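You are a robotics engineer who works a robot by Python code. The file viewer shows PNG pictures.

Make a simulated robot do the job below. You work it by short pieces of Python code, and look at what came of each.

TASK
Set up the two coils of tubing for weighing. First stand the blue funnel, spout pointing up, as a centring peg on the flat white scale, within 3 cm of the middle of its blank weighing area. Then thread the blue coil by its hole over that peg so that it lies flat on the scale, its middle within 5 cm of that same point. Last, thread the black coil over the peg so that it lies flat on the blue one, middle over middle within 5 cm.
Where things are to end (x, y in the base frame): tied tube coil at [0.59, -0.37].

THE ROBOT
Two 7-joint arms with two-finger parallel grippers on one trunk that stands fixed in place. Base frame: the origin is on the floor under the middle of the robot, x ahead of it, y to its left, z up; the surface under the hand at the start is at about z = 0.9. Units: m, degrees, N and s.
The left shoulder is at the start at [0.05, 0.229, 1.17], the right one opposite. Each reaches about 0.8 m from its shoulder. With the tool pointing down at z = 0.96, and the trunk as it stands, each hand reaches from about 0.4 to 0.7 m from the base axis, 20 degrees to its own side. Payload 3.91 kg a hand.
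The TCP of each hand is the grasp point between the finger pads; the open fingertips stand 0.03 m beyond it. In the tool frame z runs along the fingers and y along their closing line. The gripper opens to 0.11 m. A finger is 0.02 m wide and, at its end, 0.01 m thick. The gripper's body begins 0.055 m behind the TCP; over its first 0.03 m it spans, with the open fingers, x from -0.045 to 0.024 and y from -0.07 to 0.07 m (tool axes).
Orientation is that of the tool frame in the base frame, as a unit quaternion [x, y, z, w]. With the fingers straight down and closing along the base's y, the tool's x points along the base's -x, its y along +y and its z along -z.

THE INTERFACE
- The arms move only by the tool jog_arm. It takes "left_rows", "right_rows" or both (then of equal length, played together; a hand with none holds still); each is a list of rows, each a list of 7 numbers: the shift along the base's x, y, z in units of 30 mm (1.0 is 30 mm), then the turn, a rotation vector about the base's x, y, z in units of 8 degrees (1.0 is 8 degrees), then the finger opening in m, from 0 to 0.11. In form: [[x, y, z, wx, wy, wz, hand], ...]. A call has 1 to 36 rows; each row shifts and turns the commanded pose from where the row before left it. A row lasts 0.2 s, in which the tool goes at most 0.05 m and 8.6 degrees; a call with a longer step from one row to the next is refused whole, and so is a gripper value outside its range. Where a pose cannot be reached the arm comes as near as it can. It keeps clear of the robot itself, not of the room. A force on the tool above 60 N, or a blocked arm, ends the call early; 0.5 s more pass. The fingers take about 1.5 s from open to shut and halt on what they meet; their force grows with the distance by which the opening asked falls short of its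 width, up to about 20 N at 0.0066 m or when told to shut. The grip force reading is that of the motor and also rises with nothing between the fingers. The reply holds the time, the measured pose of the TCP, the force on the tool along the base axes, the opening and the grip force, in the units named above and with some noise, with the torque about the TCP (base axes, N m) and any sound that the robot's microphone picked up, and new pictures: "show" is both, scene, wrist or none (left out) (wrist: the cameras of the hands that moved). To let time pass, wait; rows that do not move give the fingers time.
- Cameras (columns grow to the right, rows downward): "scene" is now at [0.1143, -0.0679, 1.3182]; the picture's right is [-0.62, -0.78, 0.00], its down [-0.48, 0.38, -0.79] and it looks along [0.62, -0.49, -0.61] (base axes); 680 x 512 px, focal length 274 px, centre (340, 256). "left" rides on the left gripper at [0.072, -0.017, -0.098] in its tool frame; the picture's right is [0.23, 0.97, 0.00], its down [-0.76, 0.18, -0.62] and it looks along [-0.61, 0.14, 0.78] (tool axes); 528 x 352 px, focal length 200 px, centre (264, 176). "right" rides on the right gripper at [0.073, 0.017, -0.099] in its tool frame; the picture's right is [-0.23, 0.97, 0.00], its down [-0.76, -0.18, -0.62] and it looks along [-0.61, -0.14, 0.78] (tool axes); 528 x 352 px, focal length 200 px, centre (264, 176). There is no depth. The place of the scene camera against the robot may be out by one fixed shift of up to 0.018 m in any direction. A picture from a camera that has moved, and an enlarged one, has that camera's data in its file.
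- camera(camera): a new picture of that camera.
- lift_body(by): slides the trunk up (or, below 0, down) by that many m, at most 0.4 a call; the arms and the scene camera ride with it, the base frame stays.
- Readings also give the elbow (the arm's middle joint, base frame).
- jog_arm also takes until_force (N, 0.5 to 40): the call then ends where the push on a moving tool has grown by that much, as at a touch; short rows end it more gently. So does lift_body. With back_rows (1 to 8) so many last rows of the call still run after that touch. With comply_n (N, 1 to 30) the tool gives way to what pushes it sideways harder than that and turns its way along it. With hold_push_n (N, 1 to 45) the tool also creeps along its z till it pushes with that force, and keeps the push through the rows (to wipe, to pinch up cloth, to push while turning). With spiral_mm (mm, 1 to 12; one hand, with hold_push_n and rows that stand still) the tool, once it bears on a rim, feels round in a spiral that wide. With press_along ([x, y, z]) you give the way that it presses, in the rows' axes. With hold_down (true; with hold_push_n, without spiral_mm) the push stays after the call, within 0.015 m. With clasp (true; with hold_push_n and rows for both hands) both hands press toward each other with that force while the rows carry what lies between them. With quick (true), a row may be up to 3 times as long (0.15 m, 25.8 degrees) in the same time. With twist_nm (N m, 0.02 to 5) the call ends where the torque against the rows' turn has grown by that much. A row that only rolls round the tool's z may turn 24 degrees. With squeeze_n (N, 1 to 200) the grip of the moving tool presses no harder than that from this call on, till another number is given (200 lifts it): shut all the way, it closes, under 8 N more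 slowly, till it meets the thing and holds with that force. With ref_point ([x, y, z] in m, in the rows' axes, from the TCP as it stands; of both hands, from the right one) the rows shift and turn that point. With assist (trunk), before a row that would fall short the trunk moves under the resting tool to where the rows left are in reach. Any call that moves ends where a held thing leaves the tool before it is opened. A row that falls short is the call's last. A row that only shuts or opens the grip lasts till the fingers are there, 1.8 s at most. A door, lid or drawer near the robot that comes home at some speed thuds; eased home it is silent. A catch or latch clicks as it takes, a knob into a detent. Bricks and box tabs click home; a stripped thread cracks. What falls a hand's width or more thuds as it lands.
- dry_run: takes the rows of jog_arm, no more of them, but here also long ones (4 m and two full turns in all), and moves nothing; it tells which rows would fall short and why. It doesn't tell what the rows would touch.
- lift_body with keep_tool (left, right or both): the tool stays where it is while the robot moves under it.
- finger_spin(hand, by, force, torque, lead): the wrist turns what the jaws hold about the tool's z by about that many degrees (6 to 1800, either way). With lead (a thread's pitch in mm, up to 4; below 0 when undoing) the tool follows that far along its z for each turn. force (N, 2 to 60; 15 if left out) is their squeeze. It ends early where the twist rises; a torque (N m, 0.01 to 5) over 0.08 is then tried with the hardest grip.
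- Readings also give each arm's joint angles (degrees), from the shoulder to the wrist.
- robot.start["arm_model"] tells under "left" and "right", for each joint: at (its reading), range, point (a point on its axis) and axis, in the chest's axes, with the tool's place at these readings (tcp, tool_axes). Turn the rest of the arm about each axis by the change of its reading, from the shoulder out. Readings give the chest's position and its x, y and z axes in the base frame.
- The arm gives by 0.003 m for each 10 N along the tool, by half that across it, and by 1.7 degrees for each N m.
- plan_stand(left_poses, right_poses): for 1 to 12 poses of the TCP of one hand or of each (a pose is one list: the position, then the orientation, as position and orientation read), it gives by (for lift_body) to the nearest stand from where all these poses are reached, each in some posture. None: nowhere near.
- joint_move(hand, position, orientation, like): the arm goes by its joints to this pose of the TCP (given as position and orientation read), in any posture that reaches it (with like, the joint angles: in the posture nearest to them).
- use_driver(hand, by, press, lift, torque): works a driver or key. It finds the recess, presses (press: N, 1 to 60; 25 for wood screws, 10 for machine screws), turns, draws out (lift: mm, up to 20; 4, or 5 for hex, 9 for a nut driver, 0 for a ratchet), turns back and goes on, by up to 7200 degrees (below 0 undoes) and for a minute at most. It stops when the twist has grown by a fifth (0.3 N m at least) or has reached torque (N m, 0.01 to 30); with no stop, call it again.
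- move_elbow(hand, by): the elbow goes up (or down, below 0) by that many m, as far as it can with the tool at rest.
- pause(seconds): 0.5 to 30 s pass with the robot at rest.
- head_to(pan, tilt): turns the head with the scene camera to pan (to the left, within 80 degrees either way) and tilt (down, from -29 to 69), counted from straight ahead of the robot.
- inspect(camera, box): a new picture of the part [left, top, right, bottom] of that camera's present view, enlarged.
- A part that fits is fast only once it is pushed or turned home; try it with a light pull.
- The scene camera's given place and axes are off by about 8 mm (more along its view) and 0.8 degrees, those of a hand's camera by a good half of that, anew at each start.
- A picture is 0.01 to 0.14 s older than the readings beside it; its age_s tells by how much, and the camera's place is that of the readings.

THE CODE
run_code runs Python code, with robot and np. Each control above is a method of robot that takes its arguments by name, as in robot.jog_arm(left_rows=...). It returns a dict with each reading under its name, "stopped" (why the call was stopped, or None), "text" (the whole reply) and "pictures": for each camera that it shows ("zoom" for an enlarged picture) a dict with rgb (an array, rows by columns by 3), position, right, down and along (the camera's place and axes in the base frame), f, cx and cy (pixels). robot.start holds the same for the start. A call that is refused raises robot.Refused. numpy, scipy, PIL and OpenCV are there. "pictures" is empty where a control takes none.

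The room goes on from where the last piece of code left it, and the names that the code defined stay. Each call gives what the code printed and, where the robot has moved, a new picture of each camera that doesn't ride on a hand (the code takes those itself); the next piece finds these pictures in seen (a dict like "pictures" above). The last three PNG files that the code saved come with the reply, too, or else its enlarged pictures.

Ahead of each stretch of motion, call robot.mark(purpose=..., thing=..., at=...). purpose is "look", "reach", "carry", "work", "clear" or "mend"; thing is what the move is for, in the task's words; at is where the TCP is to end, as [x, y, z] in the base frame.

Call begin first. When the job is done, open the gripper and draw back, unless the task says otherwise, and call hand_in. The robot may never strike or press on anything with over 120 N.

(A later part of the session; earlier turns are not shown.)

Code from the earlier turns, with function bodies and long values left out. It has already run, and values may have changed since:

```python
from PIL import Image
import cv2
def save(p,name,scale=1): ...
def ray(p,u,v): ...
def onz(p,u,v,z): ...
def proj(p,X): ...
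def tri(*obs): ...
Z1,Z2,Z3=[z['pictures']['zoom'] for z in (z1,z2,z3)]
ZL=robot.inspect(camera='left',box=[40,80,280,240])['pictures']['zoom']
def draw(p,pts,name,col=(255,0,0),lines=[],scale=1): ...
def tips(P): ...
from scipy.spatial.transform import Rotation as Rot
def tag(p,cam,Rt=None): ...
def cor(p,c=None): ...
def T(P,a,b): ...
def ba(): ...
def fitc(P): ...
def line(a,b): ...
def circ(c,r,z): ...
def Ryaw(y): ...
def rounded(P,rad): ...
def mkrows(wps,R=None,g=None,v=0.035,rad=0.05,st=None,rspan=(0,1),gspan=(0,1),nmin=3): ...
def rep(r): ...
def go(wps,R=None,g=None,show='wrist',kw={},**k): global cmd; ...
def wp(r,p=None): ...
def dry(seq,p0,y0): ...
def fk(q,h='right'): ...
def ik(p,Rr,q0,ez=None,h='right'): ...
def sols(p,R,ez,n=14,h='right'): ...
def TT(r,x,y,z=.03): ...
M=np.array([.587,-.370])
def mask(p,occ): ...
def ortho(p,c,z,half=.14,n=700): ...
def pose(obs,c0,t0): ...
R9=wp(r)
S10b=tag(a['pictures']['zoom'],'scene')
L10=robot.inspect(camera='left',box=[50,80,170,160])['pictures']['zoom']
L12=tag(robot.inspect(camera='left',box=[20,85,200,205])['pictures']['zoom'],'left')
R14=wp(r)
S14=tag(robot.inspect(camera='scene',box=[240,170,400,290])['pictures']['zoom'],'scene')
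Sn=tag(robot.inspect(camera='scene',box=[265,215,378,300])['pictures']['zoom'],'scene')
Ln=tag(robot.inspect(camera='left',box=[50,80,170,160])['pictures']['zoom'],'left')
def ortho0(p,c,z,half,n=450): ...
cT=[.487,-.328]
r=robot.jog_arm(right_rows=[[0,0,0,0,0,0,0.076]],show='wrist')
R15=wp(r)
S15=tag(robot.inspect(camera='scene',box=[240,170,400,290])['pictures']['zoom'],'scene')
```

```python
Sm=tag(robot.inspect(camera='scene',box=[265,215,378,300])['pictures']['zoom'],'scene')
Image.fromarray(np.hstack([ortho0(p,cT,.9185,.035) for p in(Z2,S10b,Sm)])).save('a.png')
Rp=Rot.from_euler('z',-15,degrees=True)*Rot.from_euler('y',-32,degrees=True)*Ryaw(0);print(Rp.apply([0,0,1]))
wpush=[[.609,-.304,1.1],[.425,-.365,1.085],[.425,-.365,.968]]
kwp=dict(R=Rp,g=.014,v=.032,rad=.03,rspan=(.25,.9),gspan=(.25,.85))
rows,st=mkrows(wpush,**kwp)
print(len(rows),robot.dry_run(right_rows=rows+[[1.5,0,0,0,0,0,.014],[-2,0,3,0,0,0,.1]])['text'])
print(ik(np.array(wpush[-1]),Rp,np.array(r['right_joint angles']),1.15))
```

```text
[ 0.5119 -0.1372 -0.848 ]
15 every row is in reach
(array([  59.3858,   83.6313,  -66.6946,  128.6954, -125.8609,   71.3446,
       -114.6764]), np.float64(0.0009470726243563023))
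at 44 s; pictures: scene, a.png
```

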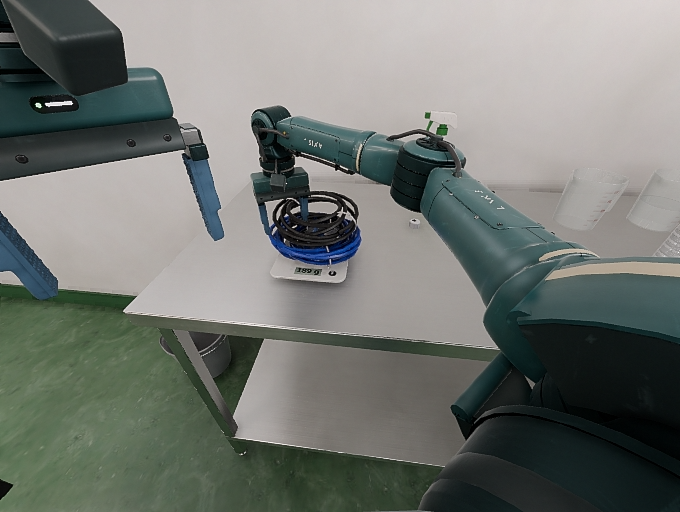

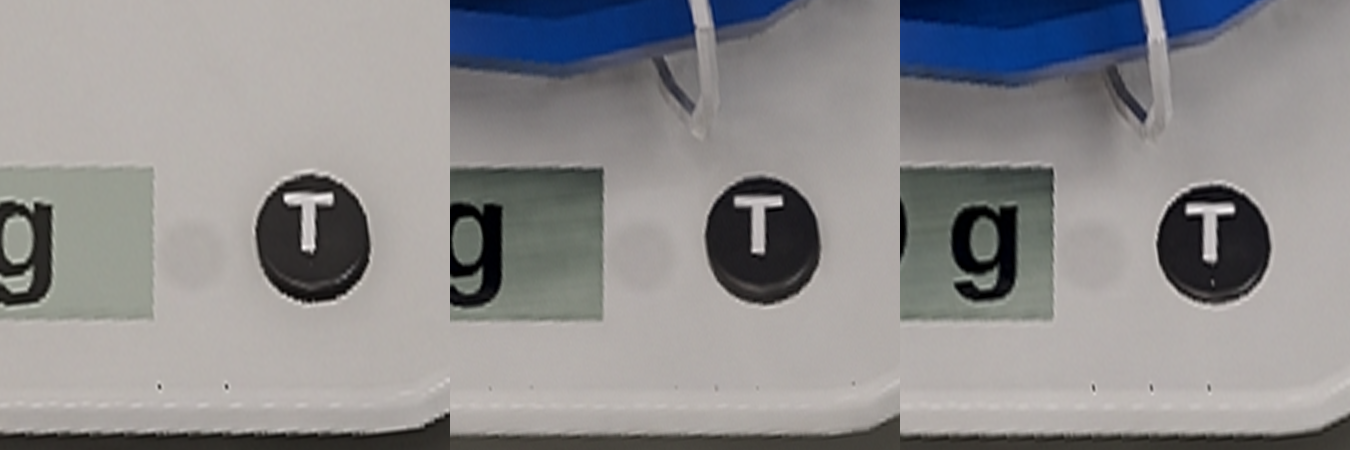

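```python
robot.mark(purpose='mend',thing='blue coil',at=[.458,-.365,.968])
r=go(wpush,**kwp)
r16=r;R16=wp(r);draw(cor(R16),[[.475,-.372,.948]],'a.png',scale=2)
S16=tag(robot.inspect(camera='scene',box=[255,180,415,300])['pictures']['zoom'],'scene');save(S16,'b.png',2)
L16=tag(robot.inspect(camera='left',box=[20,60,200,180])['pictures']['zoom'],'left');save(L16,'c.png',2)
```

```text
{'stopped': None, 'time_s': 46.9, 'right_position': [0.4239, -0.365, 0.967], 'right_orientation': [0.126, 0.954, -0.036, 0.271], 'right_force': [-0.2, -0.1, -1.4], 'right_ft_torque': [0.02, -0.02, 0.0], 'right_finger_gap': 0.014, 'right_grasp_force': 0.1, 'right_joint angles': [81.3, 83.9, -88.6, 128.4, -124.2, 70.0, -113.8], 'right_elbow': [0.103, -0.5367, 1.1553], "right joints allow a turn about the tool's z of": [280.0, -60.0], 'chest position': [-0.0002, -0.0001, 1.1649]}
at 47 s; pictures: scene, a.png, b.png, c.png
```

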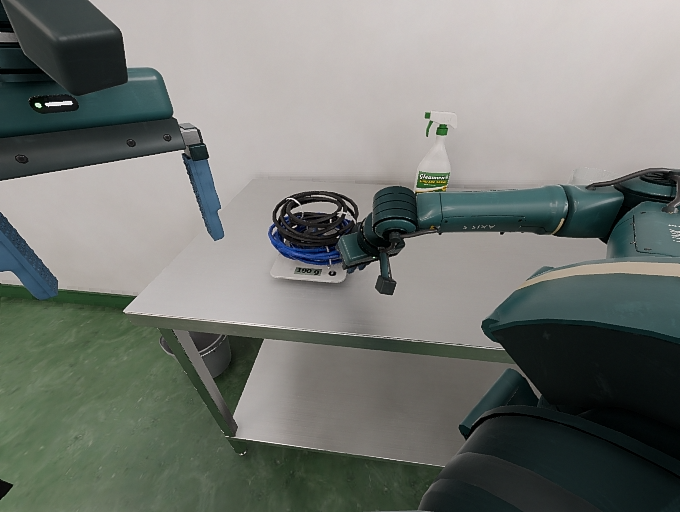

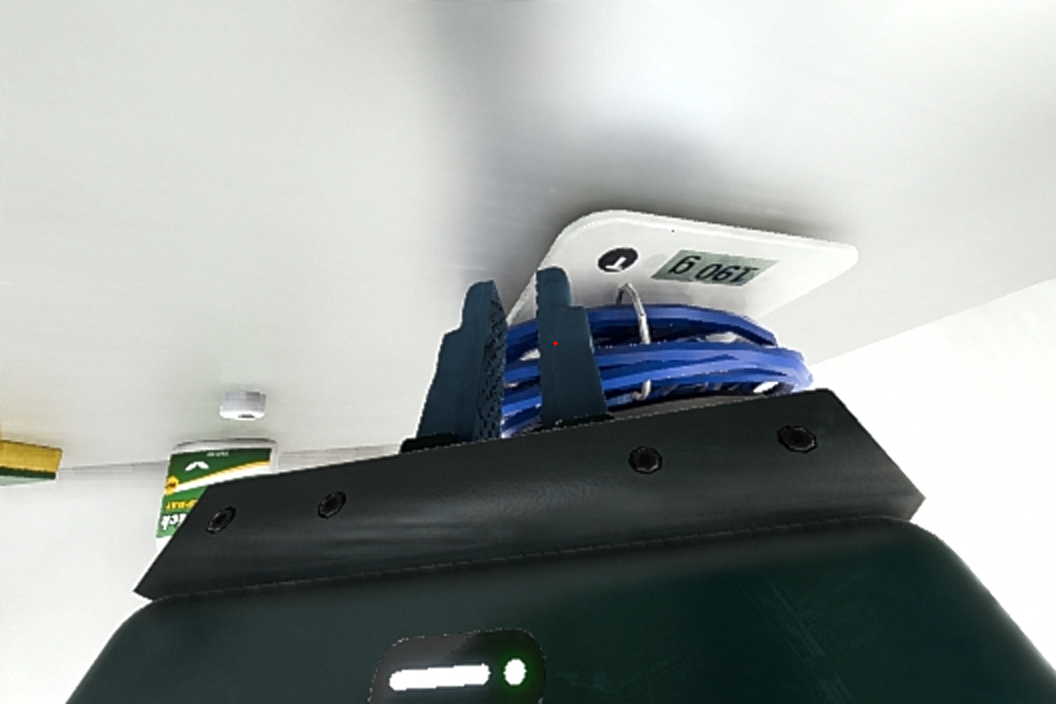

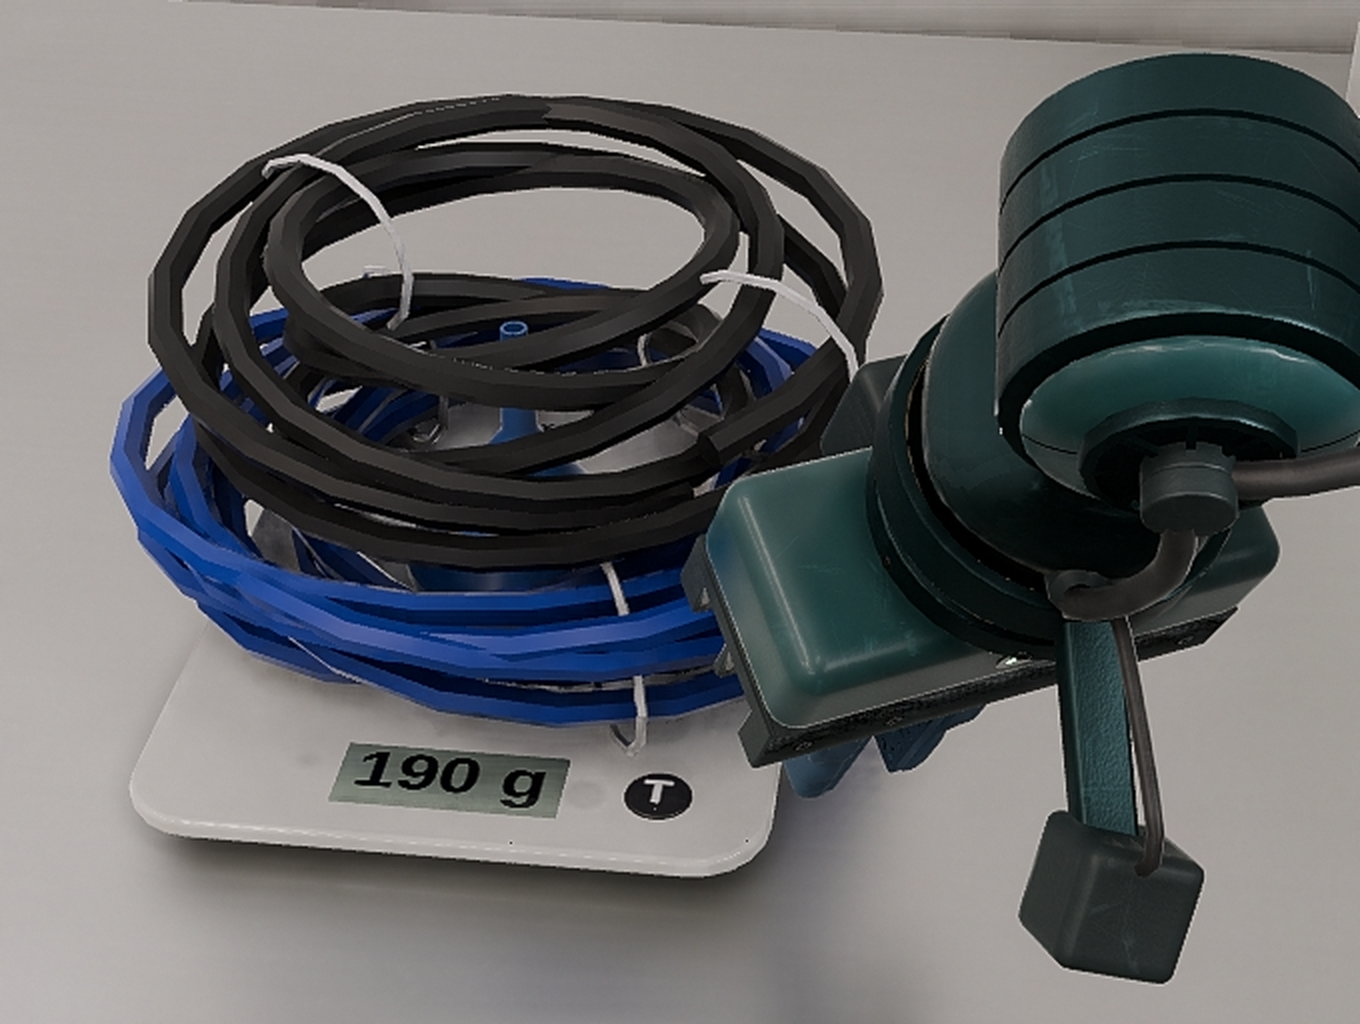

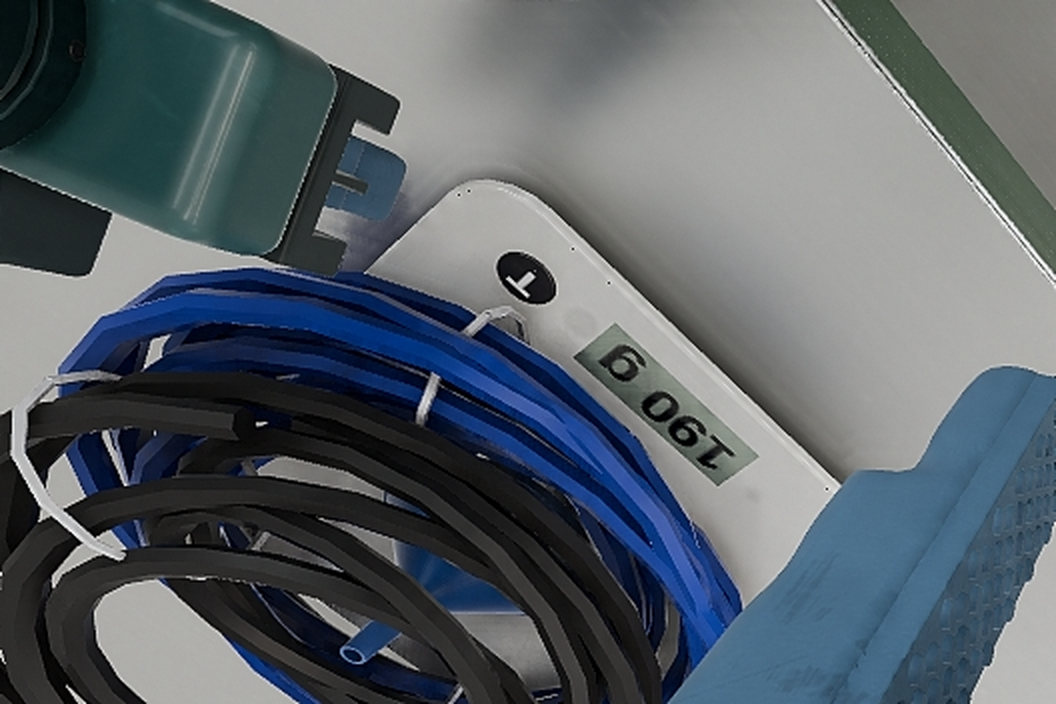

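```python
robot.mark(purpose='mend',thing='blue coil',at=[.456,-.365,.968])
r=go([[.456,-.365,.968]],v=.0045,kw=dict(until_force=10))
r17=r
S17=tag(robot.inspect(camera='scene',box=[255,180,415,300])['pictures']['zoom'],'scene');save(S17,'b.png',2)
L17=tag(robot.inspect(camera='left',box=[20,60,200,180])['pictures']['zoom'],'left');save(L17,'c.png',2)
Sk=tag(robot.inspect(camera='scene',box=[265,215,378,300])['pictures']['zoom'],'scene')
Image.fromarray(np.hstack([ortho0(p,cT,.9185,.035) for p in(Z2,Sm,Sk)])).save('a.png')
```

```text
{'stopped': None, 'time_s': 49.0, 'right_position': [0.4553, -0.3656, 0.9679], 'right_orientation': [0.126, 0.954, -0.035, 0.271], 'right_force': [-0.4, 0.3, 0.0], 'right_ft_torque': [-0.07, 0.02, 0.02], 'right_finger_gap': 0.014, 'right_grasp_force': 0.1, 'right_joint angles': [81.3, 79.0, -87.7, 122.0, -123.0, 70.0, -115.7], 'right_elbow': [0.1277, -0.5293, 1.1523], "right joints allow a turn about the tool's z of": [290.0, -60.0], 'chest position': [-0.0003, -0.0001, 1.1649]}
at 49 s; pictures: scene, b.png, c.png, a.png
```

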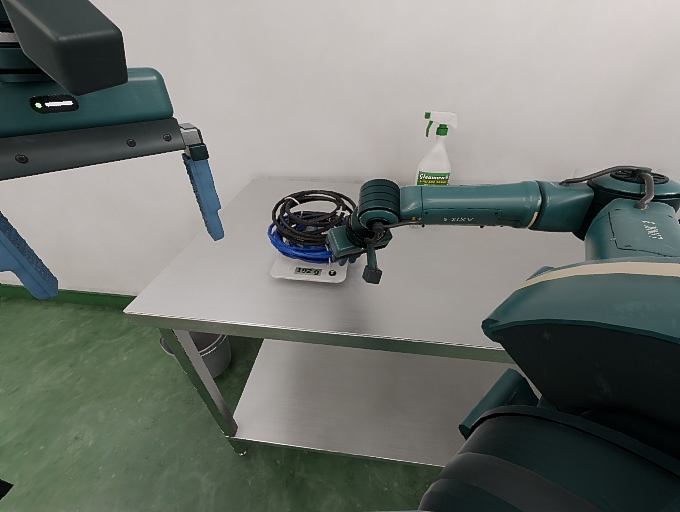

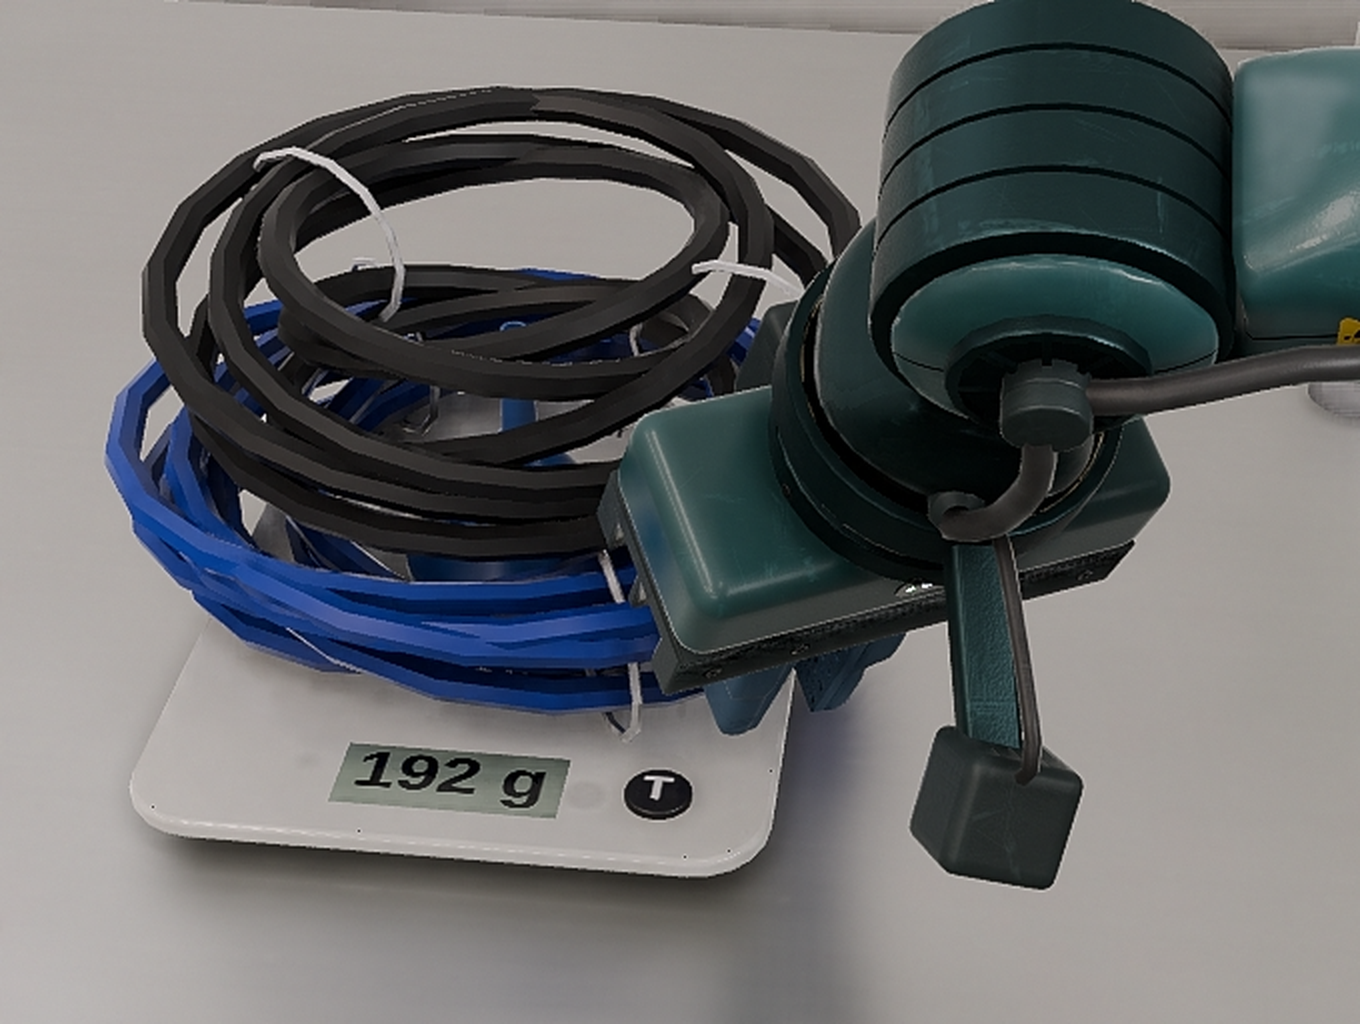

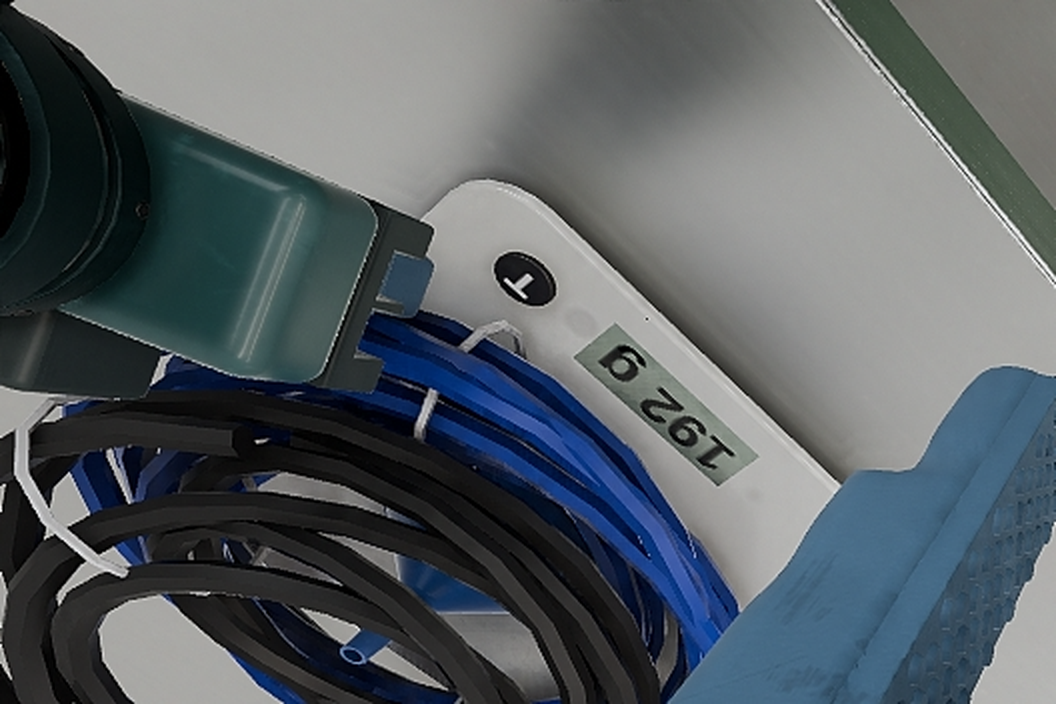

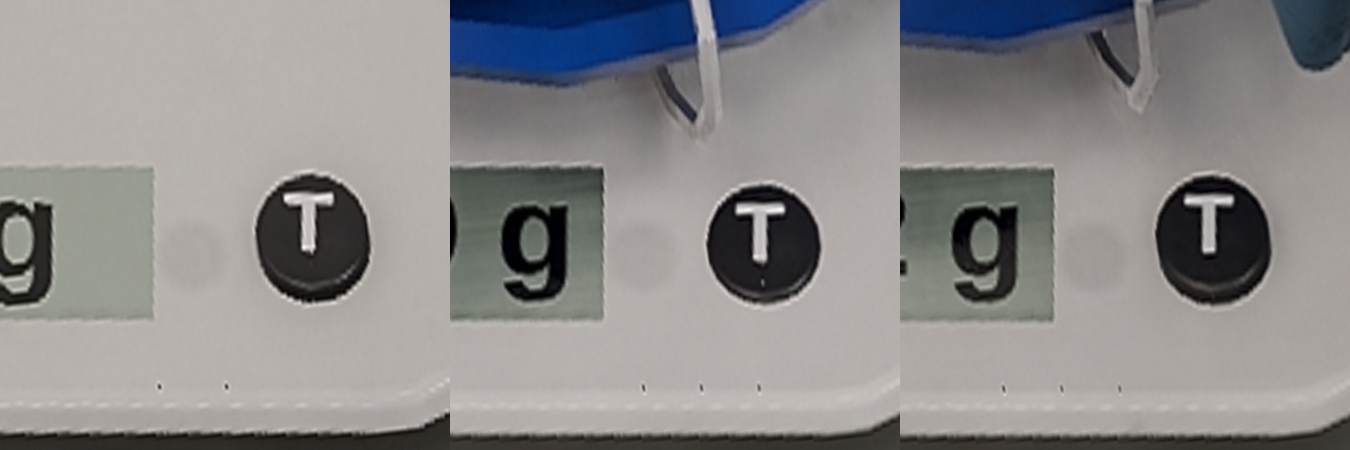

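```python
w=[[.41,-.37,.985],[.35,-.44,1.1]];k=dict(R=Ryaw(-25),g=.11,v=.03,rspan=(.2,1),gspan=(.15,1))
t=robot.dry_run(right_rows=mkrows(w,**k)[0])['text'];print(t)
if t.startswith('every'):
    robot.mark(purpose='clear',thing='blue coil',at=w[-1])
    r=go(w,**k);R18=wp(r)
S18=tag(robot.inspect(camera='scene',box=[245,180,395,293])['pictures']['zoom'],'scene');save(S18,'a.png',2)
L18=tag(robot.inspect(camera='left',box=[10,85,190,205])['pictures']['zoom'],'left');save(L18,'b.png',2)
Image.fromarray(np.vstack([np.hstack([ortho(p,M,z,n=500) for p in(S18,L18)]) for z in(1.021,.955)])).save('c.png')
```

```text
every row is in reach
{'stopped': None, 'time_s': 51.1, 'right_position': [0.3512, -0.4377, 1.0997], 'right_orientation': [0.216, 0.976, 0.001, 0.0], 'right_force': [0.1, -0.4, 0.7], 'right_ft_torque': [0.01, 0.0, -0.01], 'right_finger_gap': 0.1098, 'right_grasp_force': 0.1, 'right_joint angles': [94.5, 85.8, -70.9, 108.7, -81.6, 112.1, -130.4], 'right_elbow': [0.0901, -0.5377, 1.1754], "right joints allow a turn about the tool's z of": [300.0, -40.0], 'chest position': [-0.0002, -0.0001, 1.1648]}
at 51 s; pictures: scene, a.png, b.png, c.png
```

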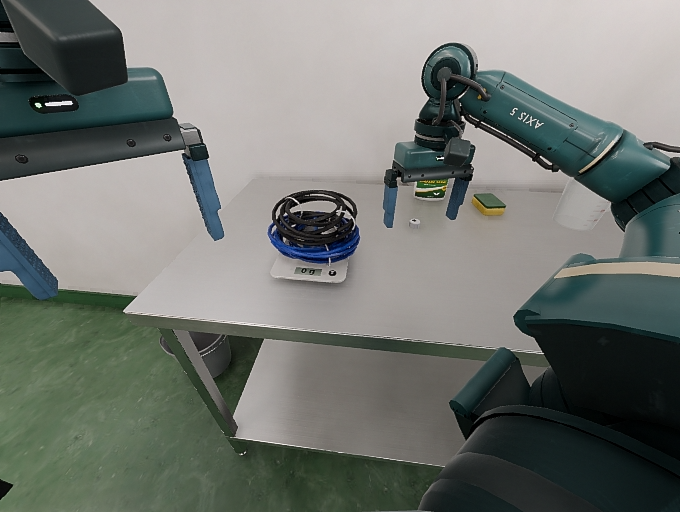

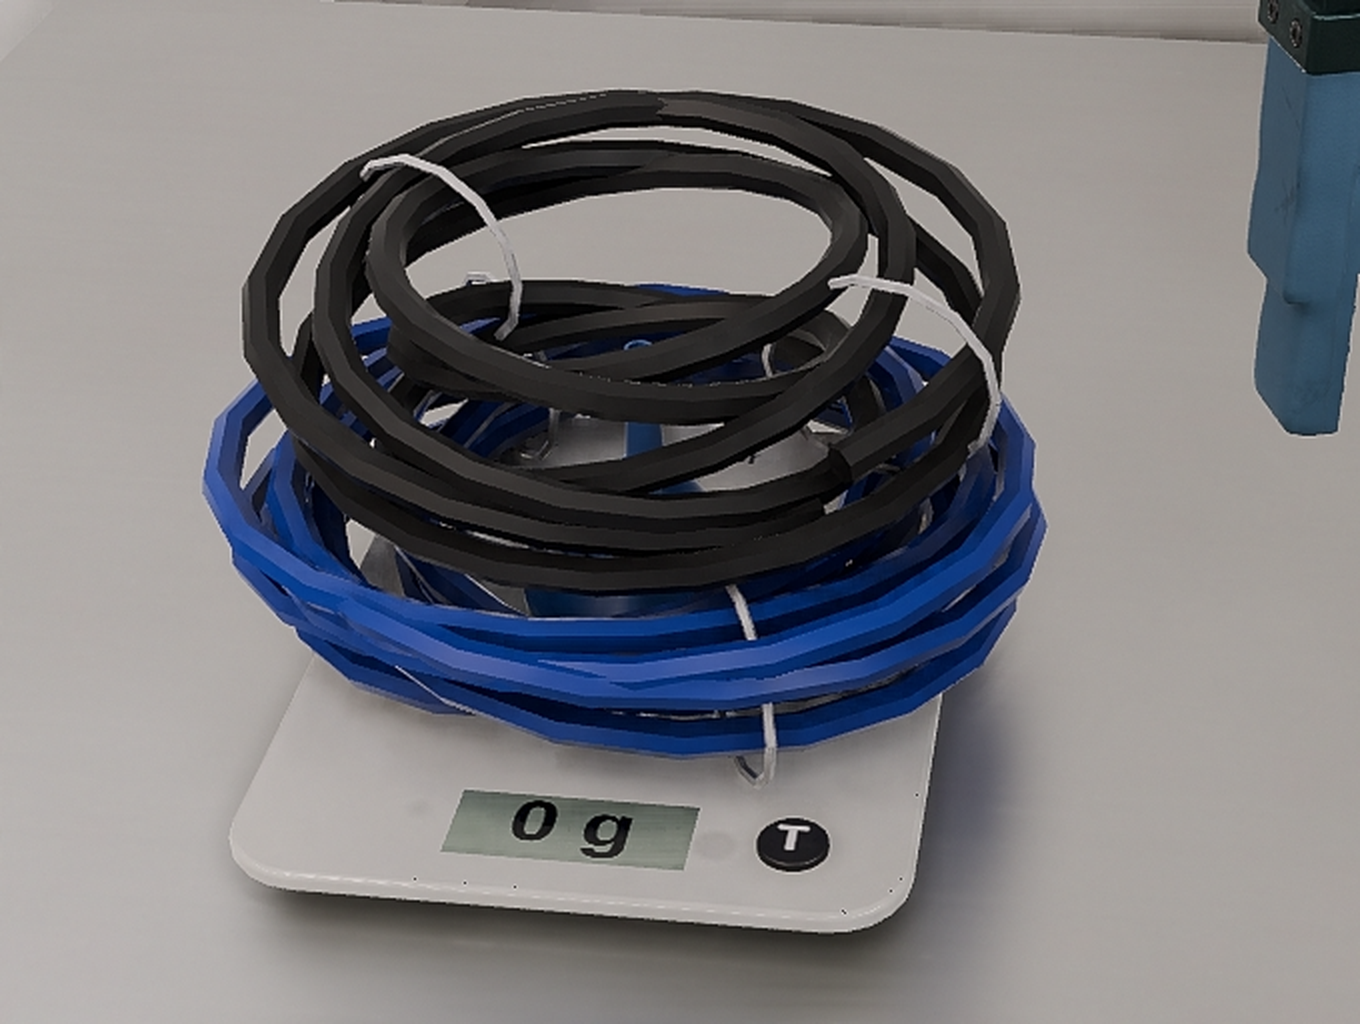

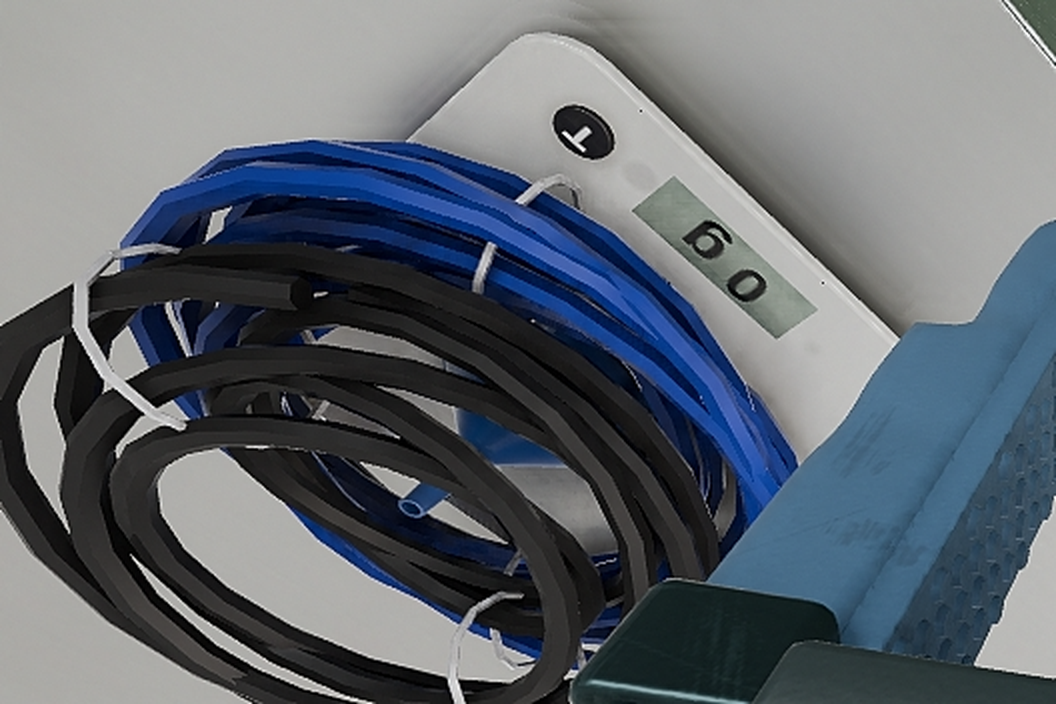

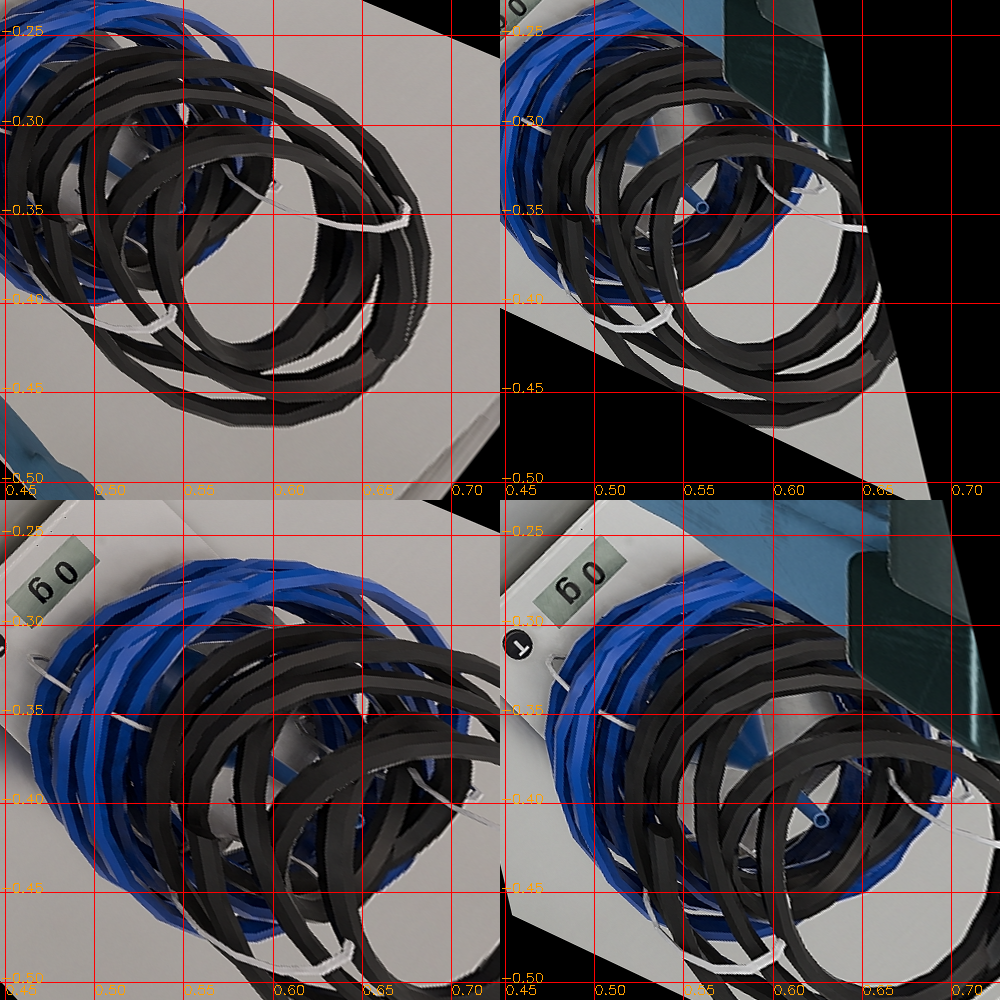

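Request:
hand_in()

```text
Handed in.
```

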